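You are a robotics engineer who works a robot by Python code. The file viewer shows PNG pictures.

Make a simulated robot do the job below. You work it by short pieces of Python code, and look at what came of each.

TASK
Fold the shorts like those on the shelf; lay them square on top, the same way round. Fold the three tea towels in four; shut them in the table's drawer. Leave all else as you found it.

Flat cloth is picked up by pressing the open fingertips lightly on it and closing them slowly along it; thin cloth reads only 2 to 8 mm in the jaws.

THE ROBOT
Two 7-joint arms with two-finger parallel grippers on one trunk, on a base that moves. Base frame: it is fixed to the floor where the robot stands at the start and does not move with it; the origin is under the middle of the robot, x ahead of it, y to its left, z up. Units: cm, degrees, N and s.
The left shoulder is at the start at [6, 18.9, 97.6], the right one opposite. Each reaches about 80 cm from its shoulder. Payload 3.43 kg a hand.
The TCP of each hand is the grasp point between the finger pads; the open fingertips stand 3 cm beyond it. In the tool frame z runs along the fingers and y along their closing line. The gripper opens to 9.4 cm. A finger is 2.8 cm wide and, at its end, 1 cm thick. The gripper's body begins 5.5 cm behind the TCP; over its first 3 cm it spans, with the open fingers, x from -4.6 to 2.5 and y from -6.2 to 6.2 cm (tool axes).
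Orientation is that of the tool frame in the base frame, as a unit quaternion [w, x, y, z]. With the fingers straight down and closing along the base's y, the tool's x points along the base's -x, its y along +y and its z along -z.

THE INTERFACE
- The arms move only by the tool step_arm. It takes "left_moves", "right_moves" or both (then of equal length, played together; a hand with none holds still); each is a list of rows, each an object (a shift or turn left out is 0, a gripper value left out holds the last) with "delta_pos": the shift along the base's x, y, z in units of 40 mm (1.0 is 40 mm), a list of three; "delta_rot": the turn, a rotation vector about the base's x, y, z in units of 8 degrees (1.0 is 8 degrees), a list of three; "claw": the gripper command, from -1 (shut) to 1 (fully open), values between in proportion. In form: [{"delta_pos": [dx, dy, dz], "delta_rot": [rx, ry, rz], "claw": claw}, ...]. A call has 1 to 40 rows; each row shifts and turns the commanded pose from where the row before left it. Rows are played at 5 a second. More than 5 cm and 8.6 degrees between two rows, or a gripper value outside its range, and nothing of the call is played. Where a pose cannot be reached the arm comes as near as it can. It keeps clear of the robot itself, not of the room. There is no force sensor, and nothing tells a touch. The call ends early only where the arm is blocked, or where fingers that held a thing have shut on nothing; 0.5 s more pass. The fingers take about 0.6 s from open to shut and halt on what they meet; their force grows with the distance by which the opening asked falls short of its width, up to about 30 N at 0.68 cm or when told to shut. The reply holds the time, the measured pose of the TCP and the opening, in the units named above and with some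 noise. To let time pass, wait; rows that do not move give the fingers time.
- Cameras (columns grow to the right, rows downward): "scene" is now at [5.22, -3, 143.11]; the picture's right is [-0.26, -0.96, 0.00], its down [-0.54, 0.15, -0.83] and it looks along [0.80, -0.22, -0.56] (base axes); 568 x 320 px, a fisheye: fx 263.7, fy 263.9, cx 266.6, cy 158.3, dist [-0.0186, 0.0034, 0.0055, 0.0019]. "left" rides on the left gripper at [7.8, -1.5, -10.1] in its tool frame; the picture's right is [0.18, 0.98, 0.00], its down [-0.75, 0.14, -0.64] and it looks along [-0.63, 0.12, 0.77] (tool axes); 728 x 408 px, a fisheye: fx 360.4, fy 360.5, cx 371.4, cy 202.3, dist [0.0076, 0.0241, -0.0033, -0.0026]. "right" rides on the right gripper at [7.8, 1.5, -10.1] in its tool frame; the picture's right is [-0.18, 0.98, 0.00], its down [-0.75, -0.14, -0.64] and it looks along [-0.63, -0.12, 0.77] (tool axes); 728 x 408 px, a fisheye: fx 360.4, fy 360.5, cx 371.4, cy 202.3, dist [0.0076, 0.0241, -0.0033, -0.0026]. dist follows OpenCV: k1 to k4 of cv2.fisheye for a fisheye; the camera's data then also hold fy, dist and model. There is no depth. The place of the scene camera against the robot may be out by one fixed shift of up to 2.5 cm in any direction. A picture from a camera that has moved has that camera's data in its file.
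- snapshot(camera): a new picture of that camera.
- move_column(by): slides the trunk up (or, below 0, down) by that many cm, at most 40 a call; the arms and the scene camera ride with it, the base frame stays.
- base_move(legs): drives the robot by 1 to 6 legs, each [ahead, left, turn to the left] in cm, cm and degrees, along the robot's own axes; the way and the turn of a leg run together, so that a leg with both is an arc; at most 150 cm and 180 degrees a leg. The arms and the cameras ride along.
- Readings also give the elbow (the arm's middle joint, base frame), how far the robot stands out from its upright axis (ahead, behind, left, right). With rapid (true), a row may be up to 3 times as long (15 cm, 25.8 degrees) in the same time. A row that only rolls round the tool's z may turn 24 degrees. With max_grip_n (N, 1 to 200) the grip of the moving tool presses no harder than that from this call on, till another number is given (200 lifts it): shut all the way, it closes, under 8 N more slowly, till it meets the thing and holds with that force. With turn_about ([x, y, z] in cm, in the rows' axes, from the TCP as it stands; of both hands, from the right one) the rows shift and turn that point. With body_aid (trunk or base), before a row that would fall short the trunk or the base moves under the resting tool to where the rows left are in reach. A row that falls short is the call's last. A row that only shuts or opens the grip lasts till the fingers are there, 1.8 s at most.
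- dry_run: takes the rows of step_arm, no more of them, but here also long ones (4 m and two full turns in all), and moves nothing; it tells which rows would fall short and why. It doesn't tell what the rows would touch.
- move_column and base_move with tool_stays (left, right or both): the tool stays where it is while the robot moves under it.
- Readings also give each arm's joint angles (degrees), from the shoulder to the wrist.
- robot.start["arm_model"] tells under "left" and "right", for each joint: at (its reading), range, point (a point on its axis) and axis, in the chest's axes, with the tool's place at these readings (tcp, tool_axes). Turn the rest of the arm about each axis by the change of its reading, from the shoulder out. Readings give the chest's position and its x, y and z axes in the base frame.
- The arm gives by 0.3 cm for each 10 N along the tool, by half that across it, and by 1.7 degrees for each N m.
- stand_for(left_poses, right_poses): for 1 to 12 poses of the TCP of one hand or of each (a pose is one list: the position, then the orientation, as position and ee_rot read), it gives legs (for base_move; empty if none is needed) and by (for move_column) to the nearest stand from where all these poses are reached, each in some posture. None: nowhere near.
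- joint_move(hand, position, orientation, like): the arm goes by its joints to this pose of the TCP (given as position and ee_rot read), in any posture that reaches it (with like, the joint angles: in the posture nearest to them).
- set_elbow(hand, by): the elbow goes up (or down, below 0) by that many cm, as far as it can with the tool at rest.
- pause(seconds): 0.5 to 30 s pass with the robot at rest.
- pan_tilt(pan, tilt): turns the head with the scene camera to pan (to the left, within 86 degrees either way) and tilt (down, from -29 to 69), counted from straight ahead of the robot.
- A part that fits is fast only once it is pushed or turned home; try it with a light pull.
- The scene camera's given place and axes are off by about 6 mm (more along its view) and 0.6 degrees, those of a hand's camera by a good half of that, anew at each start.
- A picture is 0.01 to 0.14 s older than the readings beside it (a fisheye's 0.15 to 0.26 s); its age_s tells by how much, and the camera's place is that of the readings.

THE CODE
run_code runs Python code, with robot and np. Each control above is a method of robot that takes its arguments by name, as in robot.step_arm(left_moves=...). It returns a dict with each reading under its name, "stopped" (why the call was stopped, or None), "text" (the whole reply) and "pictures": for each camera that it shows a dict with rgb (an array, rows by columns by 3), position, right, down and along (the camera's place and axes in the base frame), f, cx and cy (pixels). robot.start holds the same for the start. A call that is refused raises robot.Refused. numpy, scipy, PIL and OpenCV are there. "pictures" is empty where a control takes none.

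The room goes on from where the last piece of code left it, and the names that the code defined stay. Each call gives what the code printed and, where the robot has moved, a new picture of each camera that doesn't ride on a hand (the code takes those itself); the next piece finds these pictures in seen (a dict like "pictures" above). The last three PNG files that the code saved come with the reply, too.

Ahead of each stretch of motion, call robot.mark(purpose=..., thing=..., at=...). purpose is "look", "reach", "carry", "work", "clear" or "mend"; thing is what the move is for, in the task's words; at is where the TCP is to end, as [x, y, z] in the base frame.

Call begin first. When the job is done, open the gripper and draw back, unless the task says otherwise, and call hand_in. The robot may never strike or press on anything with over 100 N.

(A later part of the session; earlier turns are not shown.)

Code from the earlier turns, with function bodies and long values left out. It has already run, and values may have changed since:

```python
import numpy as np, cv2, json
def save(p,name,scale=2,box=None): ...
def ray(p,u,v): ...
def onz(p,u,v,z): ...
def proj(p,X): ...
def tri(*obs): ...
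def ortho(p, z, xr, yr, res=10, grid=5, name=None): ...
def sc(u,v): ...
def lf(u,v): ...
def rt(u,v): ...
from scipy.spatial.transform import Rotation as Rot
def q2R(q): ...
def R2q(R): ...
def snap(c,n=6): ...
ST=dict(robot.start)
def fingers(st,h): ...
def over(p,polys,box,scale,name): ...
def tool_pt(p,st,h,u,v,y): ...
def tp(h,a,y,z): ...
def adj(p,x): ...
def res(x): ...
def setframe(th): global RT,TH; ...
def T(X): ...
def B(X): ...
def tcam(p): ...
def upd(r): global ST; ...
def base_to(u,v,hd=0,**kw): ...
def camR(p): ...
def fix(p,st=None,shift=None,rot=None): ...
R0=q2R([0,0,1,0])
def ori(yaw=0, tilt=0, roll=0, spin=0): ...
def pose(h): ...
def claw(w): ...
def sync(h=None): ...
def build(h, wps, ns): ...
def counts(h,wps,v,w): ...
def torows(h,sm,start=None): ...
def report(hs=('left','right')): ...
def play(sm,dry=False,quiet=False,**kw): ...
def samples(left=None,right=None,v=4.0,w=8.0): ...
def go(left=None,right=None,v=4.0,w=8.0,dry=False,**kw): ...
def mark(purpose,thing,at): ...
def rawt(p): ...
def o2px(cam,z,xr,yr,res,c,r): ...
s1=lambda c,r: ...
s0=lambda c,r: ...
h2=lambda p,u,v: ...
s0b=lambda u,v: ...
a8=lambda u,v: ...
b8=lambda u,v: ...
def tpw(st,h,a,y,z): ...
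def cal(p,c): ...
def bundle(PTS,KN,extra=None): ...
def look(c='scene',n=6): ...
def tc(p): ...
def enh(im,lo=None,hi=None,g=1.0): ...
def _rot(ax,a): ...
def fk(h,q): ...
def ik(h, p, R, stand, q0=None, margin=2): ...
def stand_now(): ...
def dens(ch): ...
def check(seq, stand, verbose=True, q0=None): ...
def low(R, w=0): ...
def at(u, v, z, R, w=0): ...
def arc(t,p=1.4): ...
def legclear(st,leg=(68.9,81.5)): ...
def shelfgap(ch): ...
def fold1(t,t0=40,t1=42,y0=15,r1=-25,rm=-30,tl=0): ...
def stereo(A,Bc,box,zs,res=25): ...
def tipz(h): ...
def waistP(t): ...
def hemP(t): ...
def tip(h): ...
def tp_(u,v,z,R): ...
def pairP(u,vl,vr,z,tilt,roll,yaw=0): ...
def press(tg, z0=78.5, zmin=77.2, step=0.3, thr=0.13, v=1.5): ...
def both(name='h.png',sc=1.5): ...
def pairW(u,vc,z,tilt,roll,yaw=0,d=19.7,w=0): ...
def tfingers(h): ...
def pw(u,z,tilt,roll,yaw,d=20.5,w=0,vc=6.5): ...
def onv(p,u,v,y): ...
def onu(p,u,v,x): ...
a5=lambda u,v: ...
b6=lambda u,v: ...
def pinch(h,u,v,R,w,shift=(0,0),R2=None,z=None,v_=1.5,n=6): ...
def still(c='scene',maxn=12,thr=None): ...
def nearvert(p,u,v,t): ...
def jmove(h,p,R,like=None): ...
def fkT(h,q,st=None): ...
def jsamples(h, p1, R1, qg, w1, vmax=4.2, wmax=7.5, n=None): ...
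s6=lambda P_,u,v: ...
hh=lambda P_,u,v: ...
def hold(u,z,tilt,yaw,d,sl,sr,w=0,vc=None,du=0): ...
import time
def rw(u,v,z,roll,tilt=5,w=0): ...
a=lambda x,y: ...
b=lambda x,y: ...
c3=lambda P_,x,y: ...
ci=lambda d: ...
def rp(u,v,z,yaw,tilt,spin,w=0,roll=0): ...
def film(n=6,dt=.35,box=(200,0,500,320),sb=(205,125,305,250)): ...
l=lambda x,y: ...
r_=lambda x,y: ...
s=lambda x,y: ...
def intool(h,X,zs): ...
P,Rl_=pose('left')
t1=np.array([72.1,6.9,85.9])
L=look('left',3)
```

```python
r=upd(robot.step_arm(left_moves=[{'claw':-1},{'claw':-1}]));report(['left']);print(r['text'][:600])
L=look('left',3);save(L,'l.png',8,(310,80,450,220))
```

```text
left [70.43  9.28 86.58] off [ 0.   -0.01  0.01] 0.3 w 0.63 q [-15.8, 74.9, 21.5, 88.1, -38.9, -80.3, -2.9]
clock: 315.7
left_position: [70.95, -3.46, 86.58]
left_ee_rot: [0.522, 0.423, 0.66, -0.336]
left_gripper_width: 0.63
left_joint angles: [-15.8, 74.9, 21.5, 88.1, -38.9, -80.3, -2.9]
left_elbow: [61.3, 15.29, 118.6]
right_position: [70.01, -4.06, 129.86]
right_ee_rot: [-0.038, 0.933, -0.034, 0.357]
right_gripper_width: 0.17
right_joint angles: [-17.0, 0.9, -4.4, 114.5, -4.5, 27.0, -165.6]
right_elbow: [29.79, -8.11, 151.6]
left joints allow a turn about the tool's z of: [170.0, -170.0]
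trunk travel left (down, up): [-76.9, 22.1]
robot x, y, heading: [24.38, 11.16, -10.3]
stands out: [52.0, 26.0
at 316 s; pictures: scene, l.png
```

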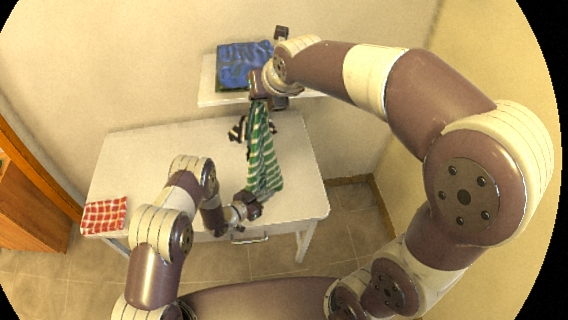

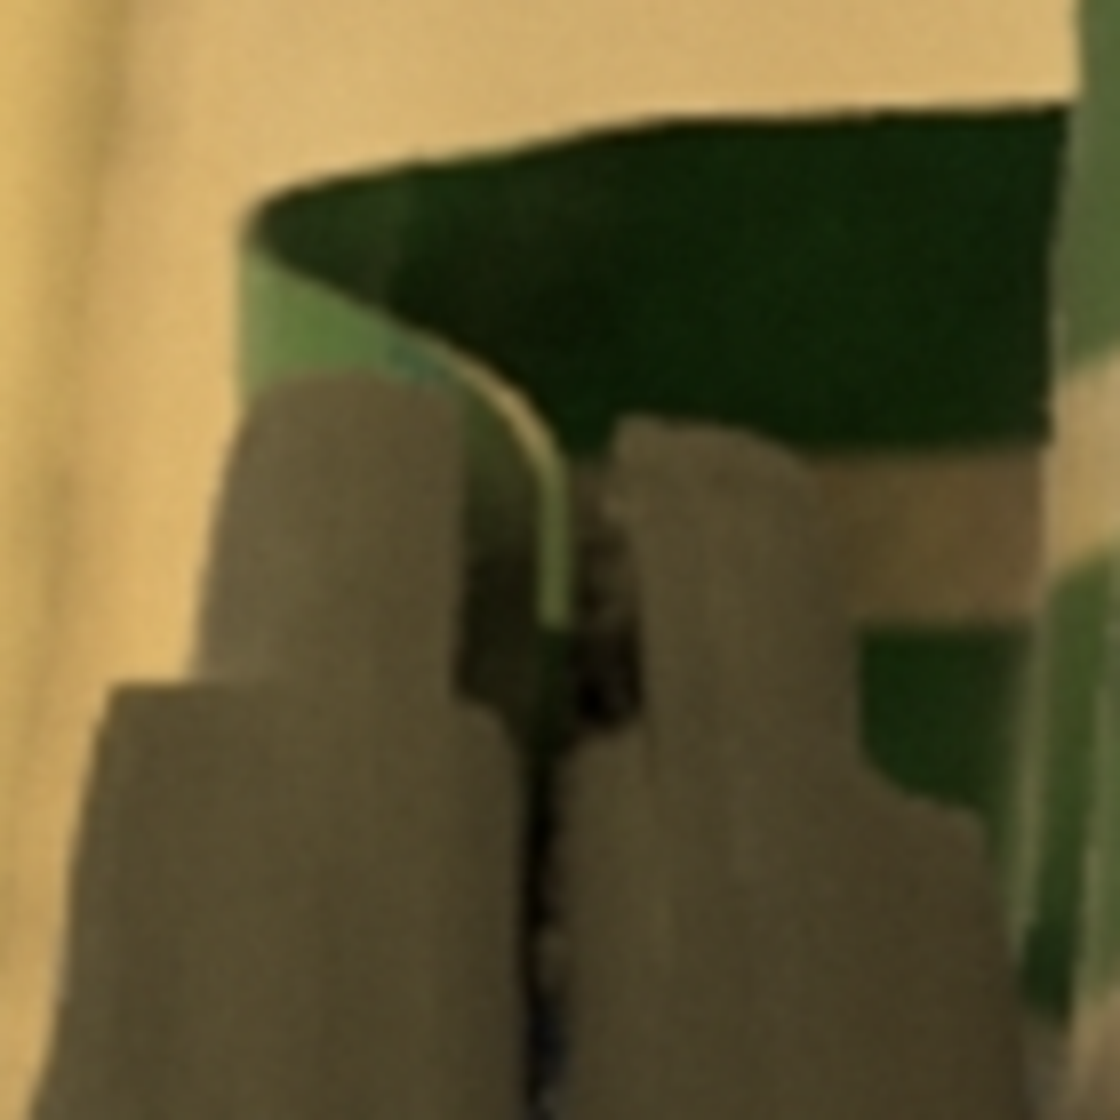

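```python
def Rh(tilt,lean,spin):return Rot.from_euler('y',-tilt,degrees=True)*Rot.from_euler('x',lean,degrees=True)*R0*Rot.from_euler('z',spin,degrees=True)
def hold2(u,z,tilt,vc,d=40,ll=-3,lr=28,w=0,dz=.35,du=.4):
    Rl=Rh(tilt,ll,90);Rr=Rh(tilt,lr,-90)
    return (tp_(u-du,vc+d/2,z-dz,Rl),Rl,w),(tp_(u+du,vc-d/2,z+dz,Rr),Rr,w)
def tips(sm):return {h:np.array([s[0]+s[1].apply([0,0,3]) for s in sm[h]]) for h in sm}
s1l=[rp(68.5,9.5,88.5,-57,74,0),rp(64,15,95,-62,62,0)];s1r=[rp(71,8,127,13,42,-168),rp(68,4,125,8,40,-150)]
r=go(left=s1l,right=s1r,dry=True)
HL,HR=hold2(57,112,22,15.4,38)
st=stand_now()
check({'left':s1l+[HL],'right':s1r+[HR]},st)
for g in([10,10,20,120,0,20,70],[10,10,20,120,40,20,40],[10,10,20,120,-40,20,120]):print(ik('left',HL[0],HL[1],st,g)[0].round())
for g in([10,10,20,120,0,20,-70],[10,10,20,120,40,30,-120]):print(ik('right',HR[0],HR[1],st,g)[0].round())
```

```text
dry 5 every row is in reach
0 l e0.0 [-12, 66, 25, 99, -44, -82, -8] r e0.0 [-16, 0, -4, 117, -5, 26, -161] gap 24
1 l e0.0 [-2, 45, 25, 120, -56, -67, -9] r e0.0 [-12, -6, -2, 124, -7, 24, -141] gap 31
2 l e0.4 [5, -9, 3, 145, -162, -20, 68] r e0.0 [28, -1, 8, 136, 52, 46, -164] gap 37
[   4.   -9.    4.  144.   13.   20. -106.]
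[   4.  -16.   15.  138.   12.   21. -105.]
[  2. -15.  19. 145.  99.   2. 170.]
[  28.  -14.   30.  123.   49.   48. -159.]
[  28.  -10.   23.  127.   51.   47. -161.]
at 316 s; pictures: scene
```

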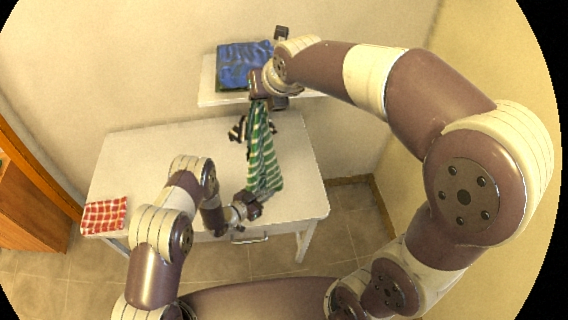

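```python
def seq_(vc,tl=(50,48,44,38,33,33,33,33,33),ll=-8,lr=25,d=40):
    pts=[(59.5,112),(59.5,103),(68,99.5),(79,93.5),(90.5,86.5),(84,91),(76,88.5),(70.6,83),(69,80)]
    W=[hold2(u,z,t,vc,d,ll,lr) for (u,z),t in zip(pts,tl)]
    return {'left':[w[0] for w in W],'right':[w[1] for w in W]}
S=seq_(37)
s2=(27,37,0,st[3])
check(S,s2,q0={'left':[10,5,15,135,-60,-15,-30],'right':[25,0,15,130,-90,-30,-10]})
q=[10,50,10,90,-60,-30,-30]
q,e,ch=ik('right',*S['right'][4][:2],s2,q);print(shelfgap(ch),ch.round())
```

```text
0 l e5.0 [39, -16, 33, 145, -77, -44, -52] r e0.4 [46, -16, 29, 145, -95, -53, -43] gap 32
1 l e0.2 [27, -16, 54, 145, -36, -51, -85] r e0.0 [45, -7, 50, 135, -78, -52, -68] gap 35
2 l e0.0 [13, -2, 54, 125, -26, -41, -80] r e0.0 [28, 6, 49, 118, -68, -46, -58] gap 38
3 l e0.0 [8, 22, 47, 98, -30, -26, -69] r e0.0 [18, 31, 39, 94, -73, -37, -39] gap 38
4 l e0.0 [6, 59, 16, 79, -60, -13, -35] r e0.0 [13, 65, 15, 68, -98, -32, -4] gap 38
5 l e0.0 [7, 38, 33, 90, -45, -17, -52] r e0.0 [15, 45, 26, 85, -87, -33, -19] gap 38
6 l e0.0 [8, 26, 51, 95, -29, -27, -71] r e0.0 [19, 36, 41, 93, -71, -36, -42] gap 38
7 l e0.0 [10, 30, 62, 93, -22, -38, -81] r e0.0 [23, 39, 52, 90, -62, -41, -59] gap 38
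8 l e0.0 [11, 36, 64, 89, -21, -42, -84] r e0.0 [24, 44, 55, 87, -60, -43, -64] gap 38
11.989502499953272 [[ 33.  18. 120.]
 [ 47.  15. 125.]
 [ 63.  11. 126.]
 [ 70.   9. 121.]
 [ 79.   7. 105.]
 [ 83.  10.  99.]
 [ 89.  16.  89.]
 [ 91.  17.  87.]]
at 316 s; pictures: none, as the robot has not moved
```

```python
S=seq_(37,tl=(42,40,38,35,33,33,33,33,33))
s2=(22,37,0,st[3])
check(S,s2,q0={'left':[10,5,15,135,-60,-15,-30],'right':[25,0,15,130,-90,-30,-10]})
def jpath(h,p0,R0_,q0,p1,R1,qg,n,stand=None,w0=0,w1=0):
    q0=np.array(q0,float);q1,e,_=ik(h,p1,R1,stand or stand_now(),qg)
    a,Ra=fkT(h,q0);b,Rb=fkT(h,q1);d0=p0-a;d1=p1-b;r0=(R0_*Ra.inv()).as_rotvec();r1=(R1*Rb.inv()).as_rotvec();out=[]
    for t in np.linspace(0,1,n+1)[1:]:
        p,R=fkT(h,q0+(q1-q0)*t);out.append((p+d0*(1-t)+d1*t,Rot.from_rotvec(r0*(1-t)+r1*t)*R,w0+(w1-w0)*t))
    print(h,q0.round(),q1.round(),round(e,2));return out
HL,HR=hold2(62,112,42,15.4,37,-8,25)
sm1=samples(left=s1l,right=s1r,v=2.5)
ql=ik('left',*s1l[-1][:2],st)[0];qr=ik('right',*s1r[-1][:2],st)[0]
sm2={'left':jpath('left',*s1l[-1][:2],ql,*HL[:2],[15,0,20,135,-70,-25,-30],16),'right':jpath('right',*s1r[-1][:2],qr,*HR[:2],[30,0,15,130,-95,-35,-10],16)}
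sm={h:sm1[h]+sm2[h] for h in sm1};Tp=tips(sm)
for i in range(0,len(Tp['left']),2):print(Tp['left'][i].round(),Tp['right'][i].round(),round(np.linalg.norm(Tp['left'][i]-Tp['right'][i]),1))
print([max(np.degrees((sm[h][i+1][1]*sm[h][i][1].inv()).magnitude()) for i in range(len(sm[h])-1)) for h in sm])
r=play(sm,dry=True)
```

```text
0 l e0.6 [16, -16, 21, 145, -69, -20, -36] r e0.0 [32, -7, 19, 139, -96, -43, -25] gap 36
1 l e0.0 [15, -15, 49, 133, -36, -30, -70] r e0.0 [31, 2, 37, 131, -77, -43, -50] gap 37
2 l e0.0 [10, 2, 49, 113, -34, -25, -66] r e0.0 [22, 18, 34, 114, -74, -39, -42] gap 38
3 l e0.0 [7, 31, 37, 89, -45, -17, -52] r e0.0 [16, 43, 23, 90, -84, -33, -22] gap 38
4 l e0.0 [5, 78, -10, 78, -102, -11, 8] r e0.0 [12, 79, 1, 58, -113, -34, 15] gap 38
5 l e0.0 [6, 56, 5, 94, -58, -13, -38] r e0.0 [14, 57, 12, 80, -97, -32, -6] gap 38
6 l e0.0 [7, 44, 24, 101, -29, -25, -69] r e0.0 [17, 47, 26, 91, -76, -34, -33] gap 38
7 l e0.0 [8, 48, 33, 102, -21, -37, -80] r e0.0 [19, 49, 37, 91, -64, -39, -51] gap 38
8 l e0.0 [9, 53, 36, 100, -20, -41, -83] r e0.0 [20, 53, 40, 88, -61, -40, -57] gap 38
left [ -2.  45.  25. 120. -56. -67.  -9.] [  9. -16.  24. 141. -57. -17. -41.] 0.01
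right [ -12.   -6.   -2.  124.   -7.   24. -141.] [ 26.  -6.  20. 136. -91. -40. -23.] 0.01
[71.  8. 87.] [ 71.   9. 127.] 40.6
[68. 10. 88.] [ 71.   8. 127.] 38.6
[66. 12. 92.] [ 70.   6. 126.] 35.0
[64. 15. 95.] [ 68.   4. 125.] 32.2
[65. 17. 97.] [ 70.   0. 124.] 32.1
[ 66.  19. 100.] [ 71.  -3. 123.] 32.8
[ 66.  21. 102.] [ 72.  -5. 122.] 33.7
[ 66.  23. 104.] [ 71.  -6. 121.] 34.5
[ 65.  26. 106.] [ 70.  -6. 119.] 35.2
[ 64.  29. 108.] [ 69.  -6. 117.] 35.8
[ 63.  31. 110.] [ 66.  -5. 114.] 36.4
[ 62.  34. 112.] [ 62.  -3. 112.] 37.0
[np.float64(4.21132695220471), np.float64(7.634008517603711)]
dry 23 every row is in reach
at 316 s; pictures: scene
```

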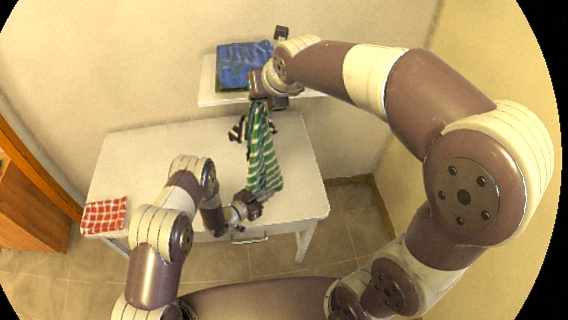

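```python
mark('work','green tea towel, spread the long edge',(60,34,114))
play(sm1)
L=look('left',1);save(L,'l.png',1.5)
ok=ST['left_gripper_width']>.1;print(ST['left_gripper_width'])
if ok:
    r=play(sm2,dry=True)
    if 'short' not in r['text']:play(sm2)
p=look(n=1);save(p,'s.png',2);both()
```

```text
left [62.78 17.37 96.41] off [0.02 0.04 0.  ] 0.2 w 0.63 q [-2.3, 44.1, 25.3, 119.9, -56.0, -66.9, -8.8]
right [ 66.12   3.71 127.35] off [ 0.03 -0.02  0.05] 0.1 w 0.17 q [-12.1, -6.2, -2.0, 123.8, -7.0, 24.6, -140.5]
0.63
dry 16 every row is in reach
left [ 59.63  34.33 113.95] off [0.02 0.01 0.09] 0.2 w 0.63 q [8.8, -12.2, 16.6, 144.9, -54.6, -17.0, -43.7]
right [ 60.52  -4.36 114.34] off [-0.06  0.01 -0.03] 0.3 w 0.17 q [25.8, 0.0, 9.7, 141.8, -90.3, -39.8, -24.7]
at 324 s; pictures: scene, l.png, s.png, h.png
```

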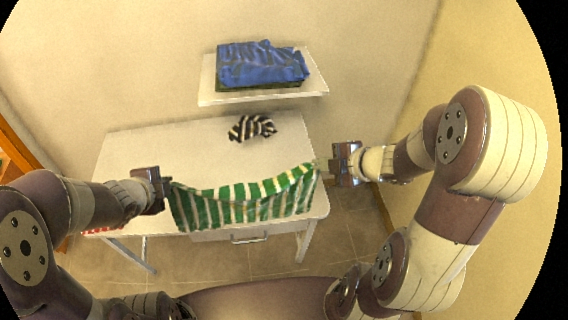

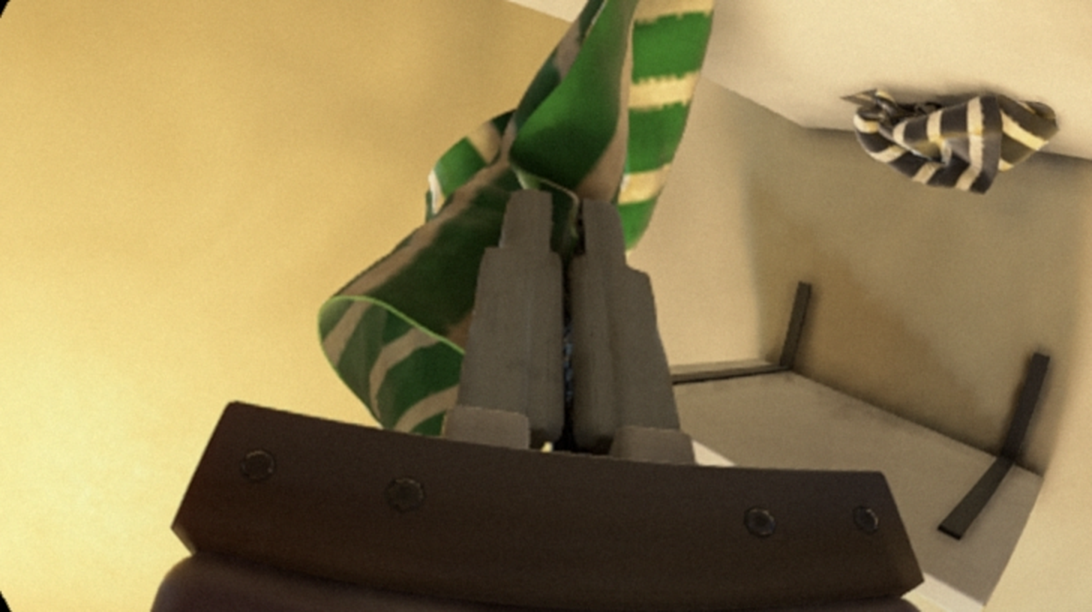

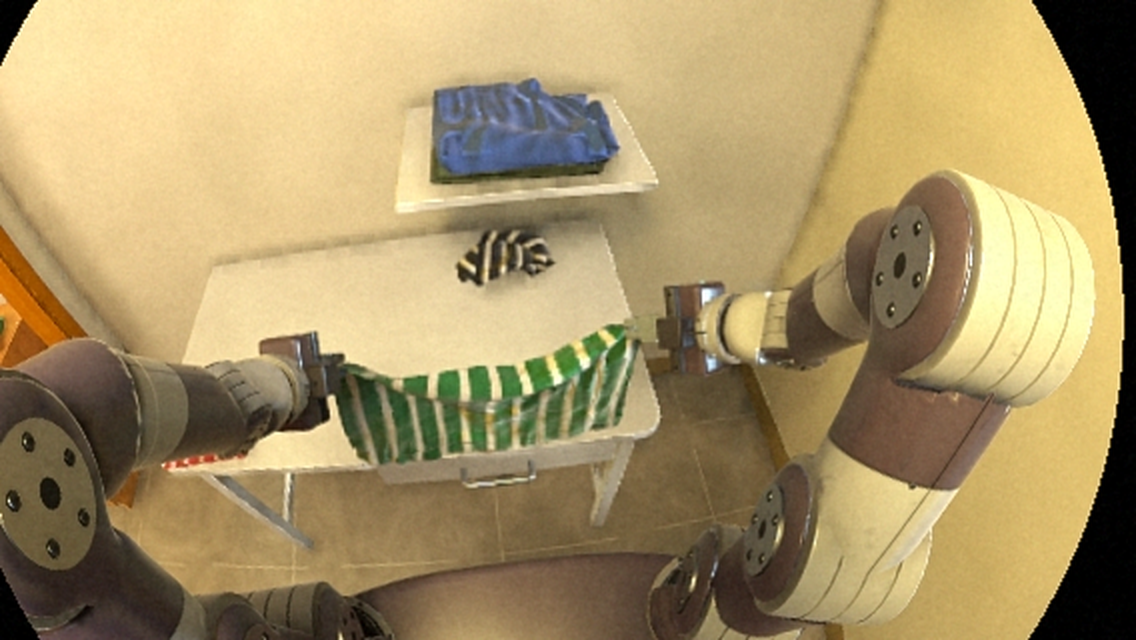

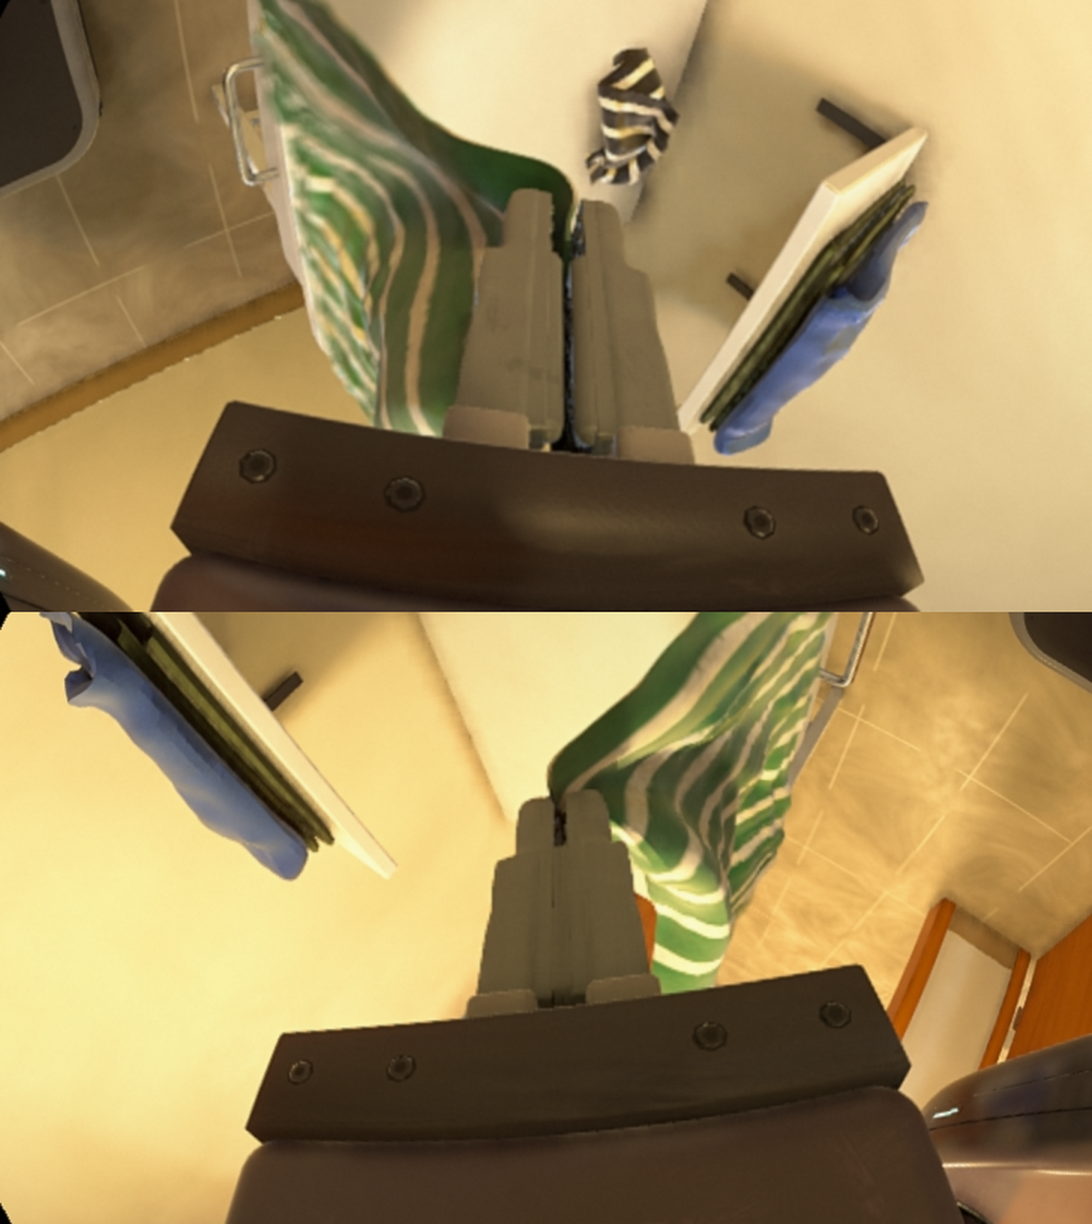

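```python
mark('carry','green tea towel',(58,37,106))
base_to(22,37);sync()
VC=37
W=[hold2(60,108,40,VC,40,-8,25),hold2(59.5,103.5,40,VC,40.3,-8,25)]
r=go(left=[w[0] for w in W],right=[w[1] for w in W],dry=True)
if 'short' not in r['text']:go(left=[w[0] for w in W],right=[w[1] for w in W],v=2)
time.sleep(1)
p=look(n=2);save(p,'s.png',5,(150,150,350,260));L,R=both()
```

```text
base [22.4 37.3  0. ] 0.2 None
dry 4 every row is in reach
left [ 57.24  57.54 105.42] off [ 0.05 -0.02 -0.01] 0.3 w 0.63 q [15.7, -9.9, 39.3, 139.4, -36.6, -31.3, -70.1]
right [ 58.38  15.6  105.96] off [0.23 0.02 0.03] 0.1 w 0.17 q [31.4, 5.7, 27.4, 136.7, -77.0, -42.7, -49.5]
at 329 s; pictures: scene, s.png, h.png
```

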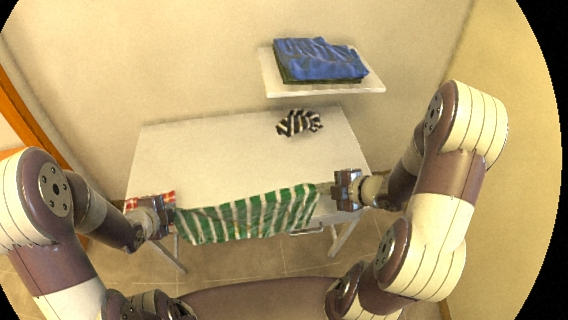

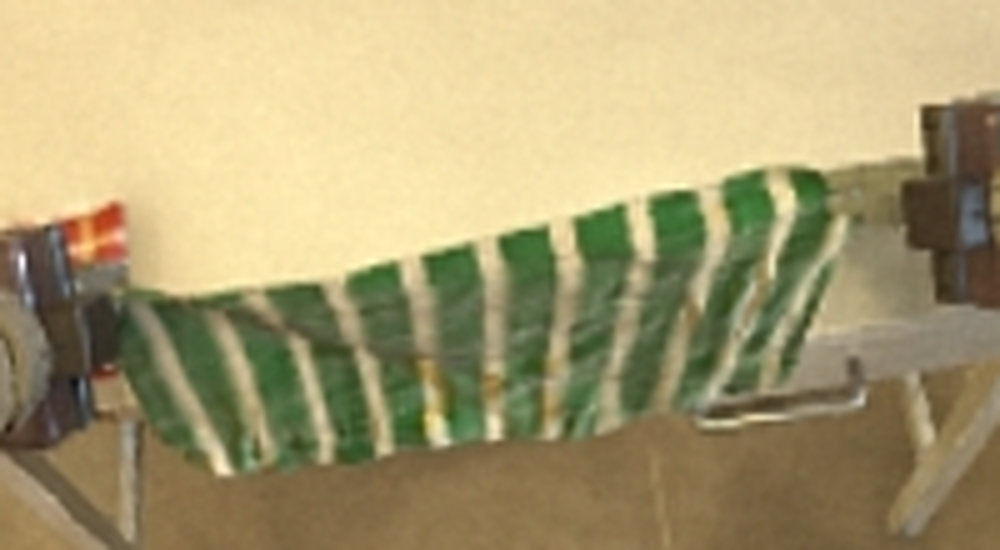

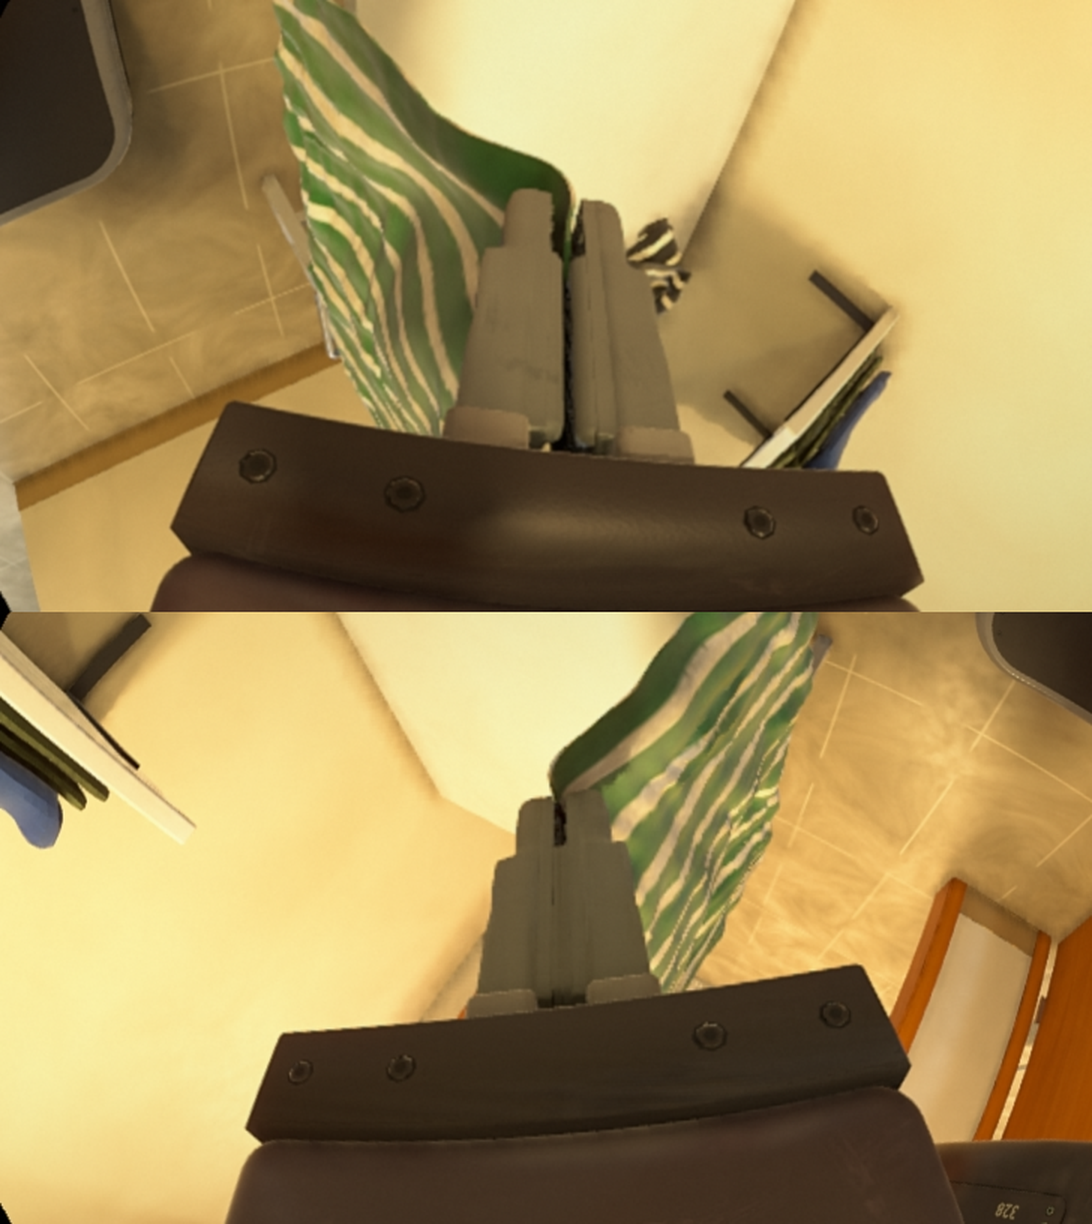

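```python
mark('work','green tea towel, lay it flat',(86,37,90))
def H2(pts,vc,d=41.3,ll=-8,lr=25,w=0):
    W=[hold2(u,z,t,vc,d,ll,lr,w) for u,z,t in pts];return dict(left=[x[0] for x in W],right=[x[1] for x in W])
W=H2([(68,99.5,37),(79,93.5,33),(87.5,88.3,30)],VC)
r=go(**W,dry=True)
if 'short' not in r['text']:go(**W,v=2.2)
p=look();save(p,'s.png',5,(150,120,350,250));L,R=both()
ortho(p,77.8,(58,100),(5,70),16,5,'o.png')
```

```text
dry 10 every row is in reach
left [85.68 58.   90.49] off [ 0.06 -0.06 -0.03] 0.2 w 0.63 q [5.8, 69.1, -8.2, 87.4, -102.2, -11.2, 6.9]
right [86.84 15.08 90.93] off [ 0.3  -0.   -0.07] 0.1 w 0.17 q [13.5, 70.3, 0.5, 71.1, -112.2, -33.9, 12.9]
at 333 s; pictures: scene, s.png, h.png, o.png
```

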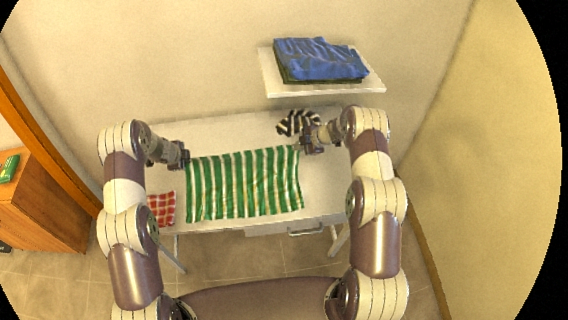

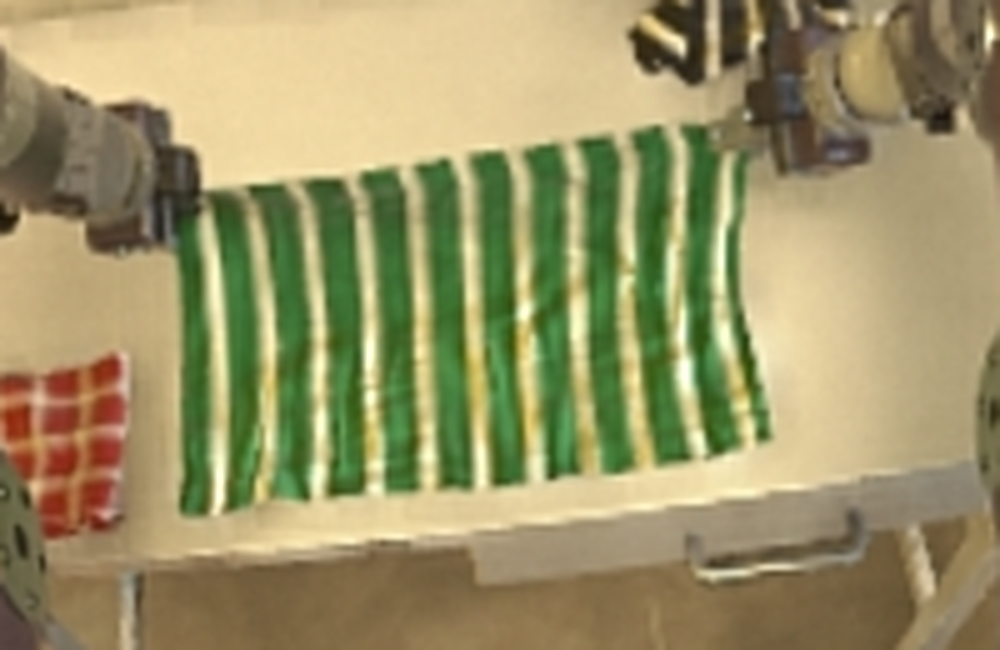

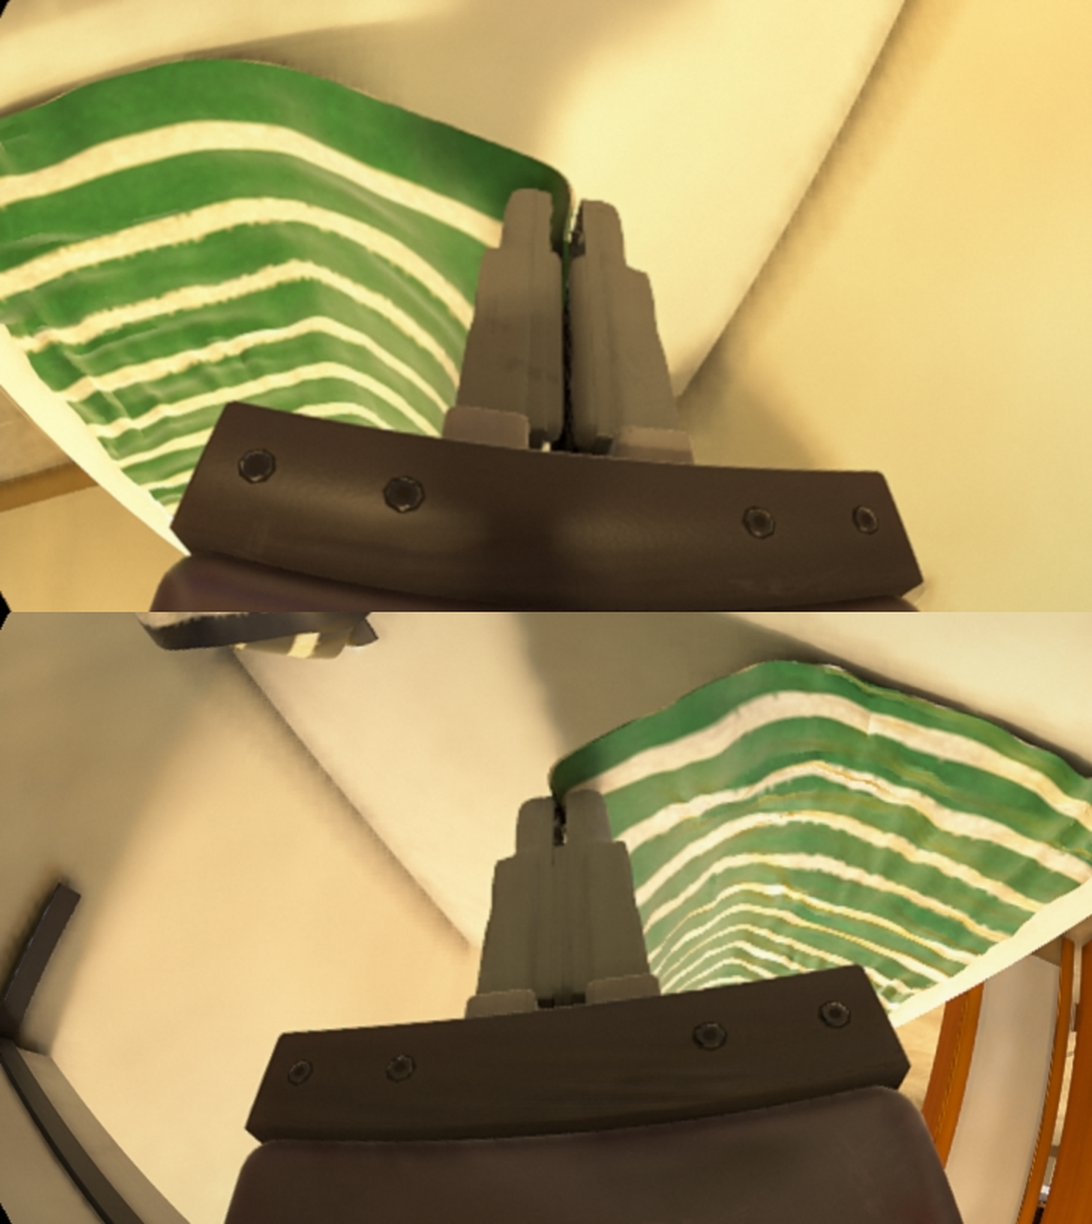

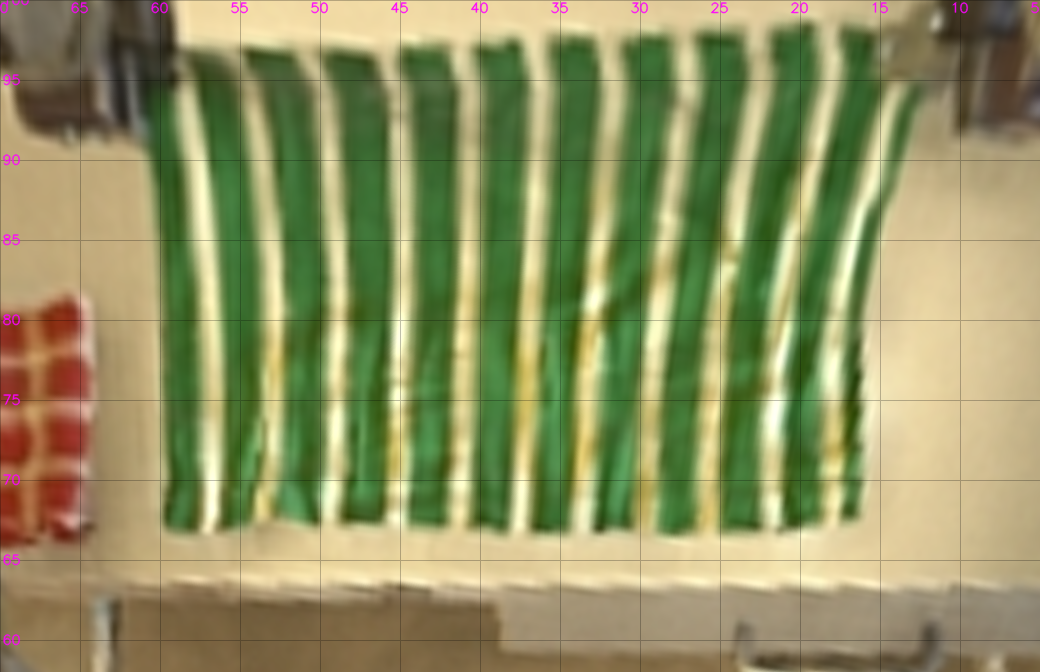

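```python
mark('work','green tea towel, first fold',(68,37.7,82))
def H2(pts,vc,d=41.3,ll=-8,lr=25,w=0,du=.4):
    W=[hold2(u,z,t,vc,d,ll,lr,w,du=du) for u,z,t in pts];return dict(left=[x[0] for x in W],right=[x[1] for x in W])
W=H2([(83.5,89.6,32),(77,88,35),(71.6,83.5,38),(69.4,80.1,38)],37.7,41.3,du=.6)
r=go(**W,dry=True)
if 'short' not in r['text']:go(**W,v=2)
p=look();save(p,'s.png',5,(150,120,350,250));L,R=both()
ortho(p,78,(58,100),(5,70),16,5,'o.png')
```

```text
dry 8 every row is in reach
left [66.92 58.81 82.04] off [-0.05  0.05 -0.05] 0.1 w 0.63 q [12.4, 50.2, 41.3, 98.0, -21.6, -47.5, -85.2]
right [68.58 15.85 82.53] off [ 0.26  0.07 -0.06] 0.6 w 0.17 q [20.9, 54.5, 36.6, 91.5, -56.0, -45.8, -64.6]
at 336 s; pictures: scene, s.png, h.png, o.png
```

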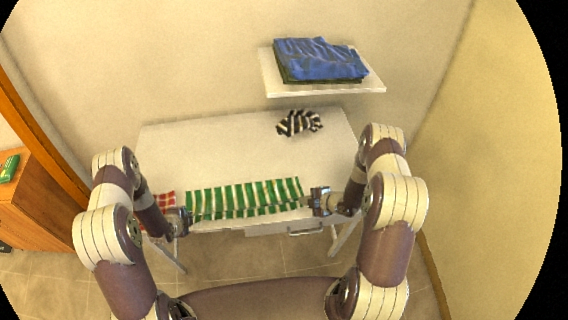

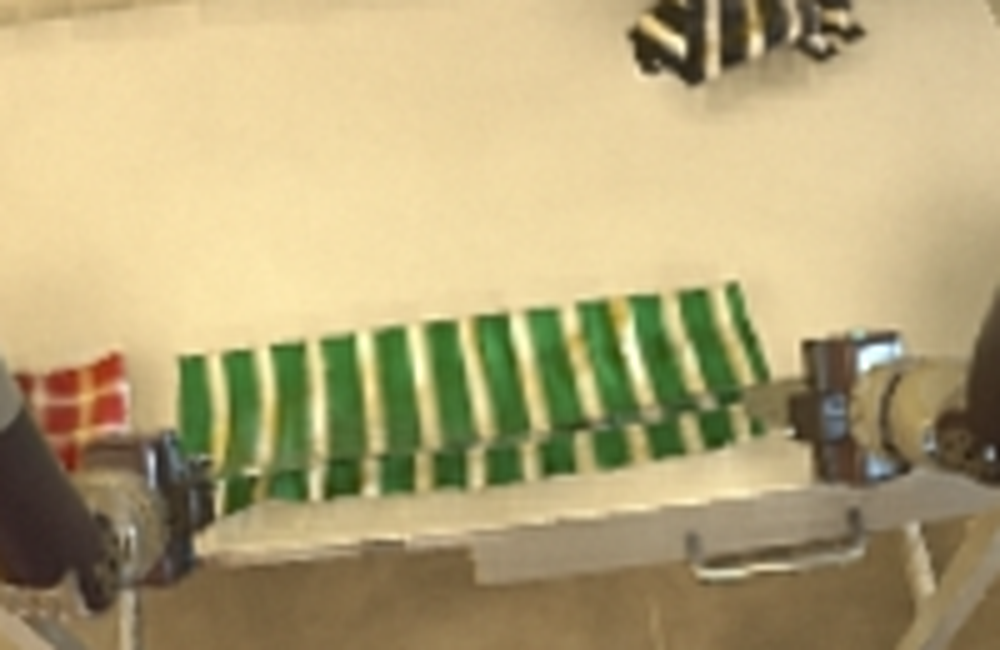

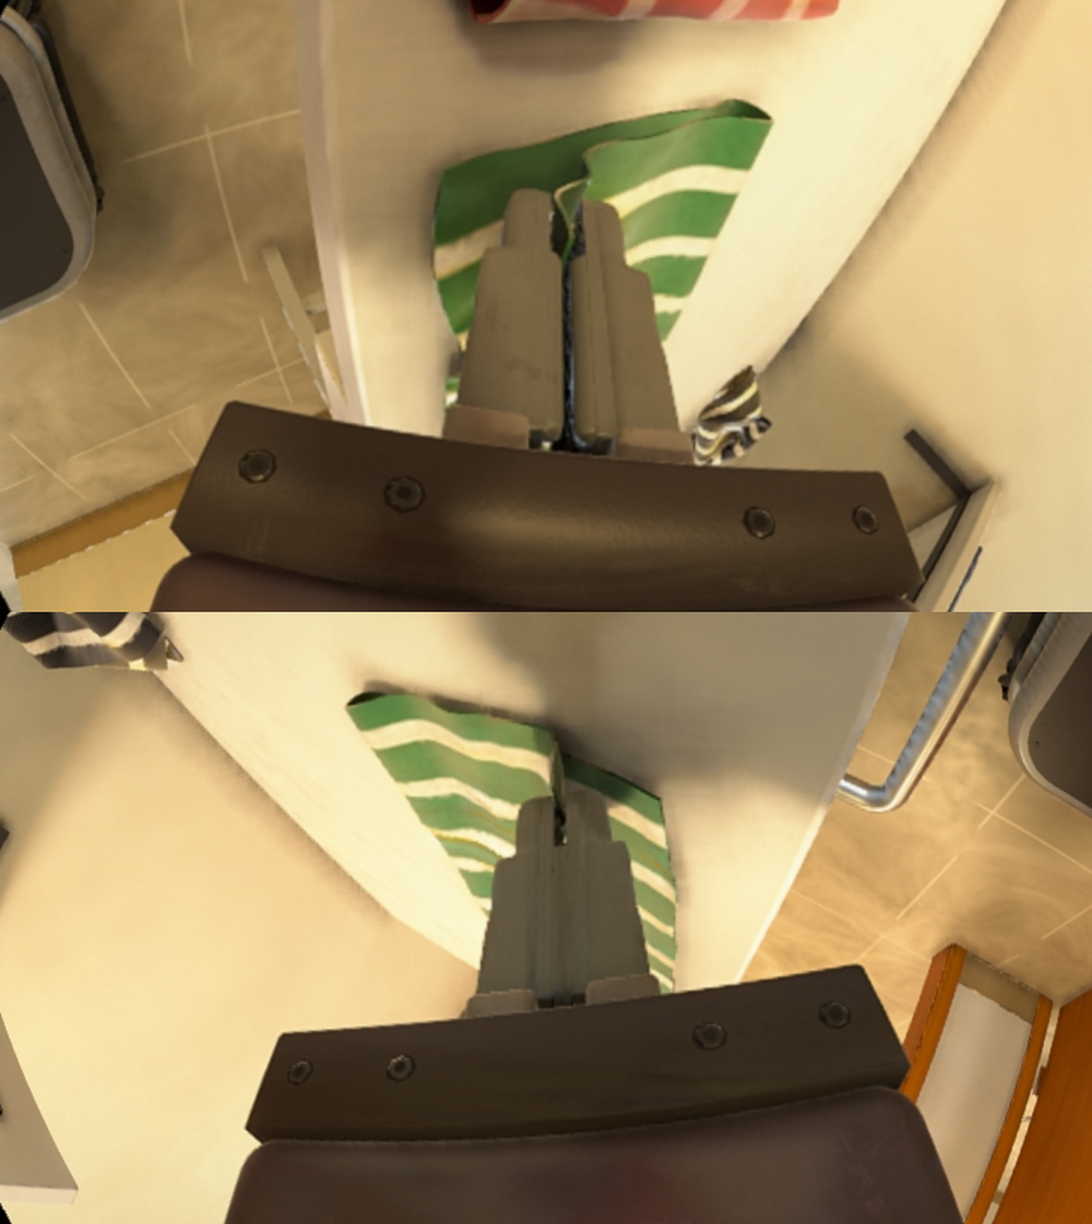

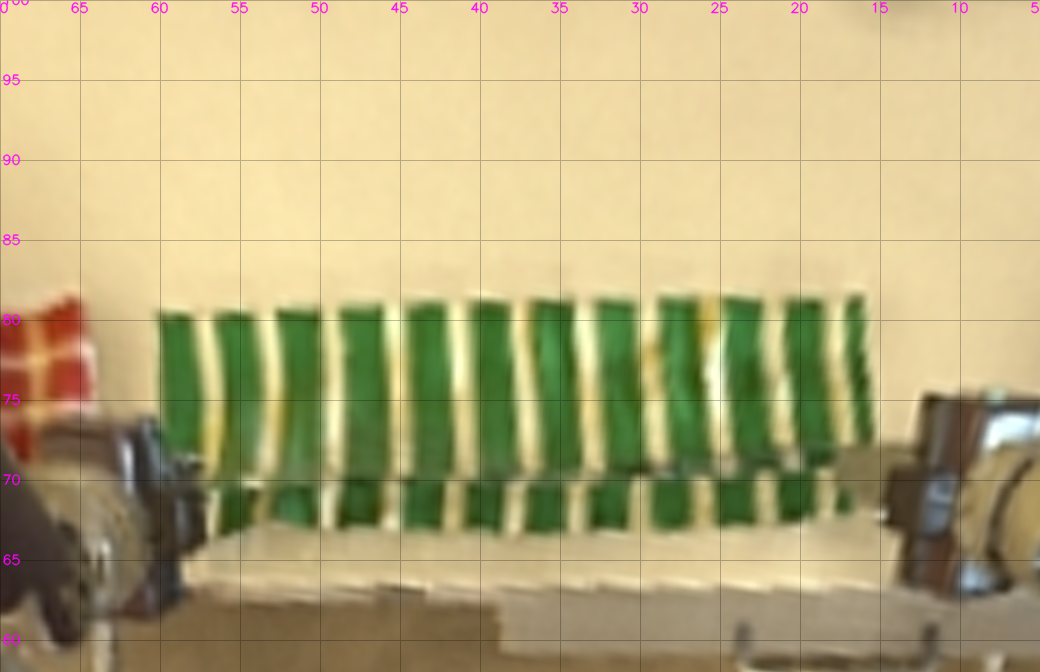

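```python
W1=H2([(68.1,79.9,40)],37.9,41.3,du=.6)
W2=H2([(66.8,80.7,40)],37.9,41.3,du=.6,w=3)
W3=H2([(64,83.5,38)],37.9,42,du=.6,w=3.5)
W4=H2([(63,90,30)],37.9,44,du=.6,w=3.5)
W={h:[W1[h][0]+(.8,),W2[h][0]+(None,4),W3[h][0]+(1.5,),W4[h][0]] for h in W1}
r=go(**W,dry=True)
mark('clear','green tea towel',(62,37.9,92))
if 'short' not in r['text']:go(**W,v=3)
p=look();save(p,'s.png',5,(150,120,350,250));L,R=both()
ortho(p,78,(58,100),(5,70),16,5,'o.png')
```

```text
dry 11 every row is in reach
left [60.95 60.33 92.25] off [0.03 0.01 0.03] 0.2 w 3.6 q [17.8, 26.7, 37.1, 121.4, -29.9, -35.3, -81.3]
right [62.52 14.77 92.64] off [ 0.28  0.13 -0.06] 0.2 w 3.39 q [25.9, 32.5, 33.1, 115.1, -67.4, -38.7, -55.2]
at 340 s; pictures: scene, s.png, h.png, o.png
```

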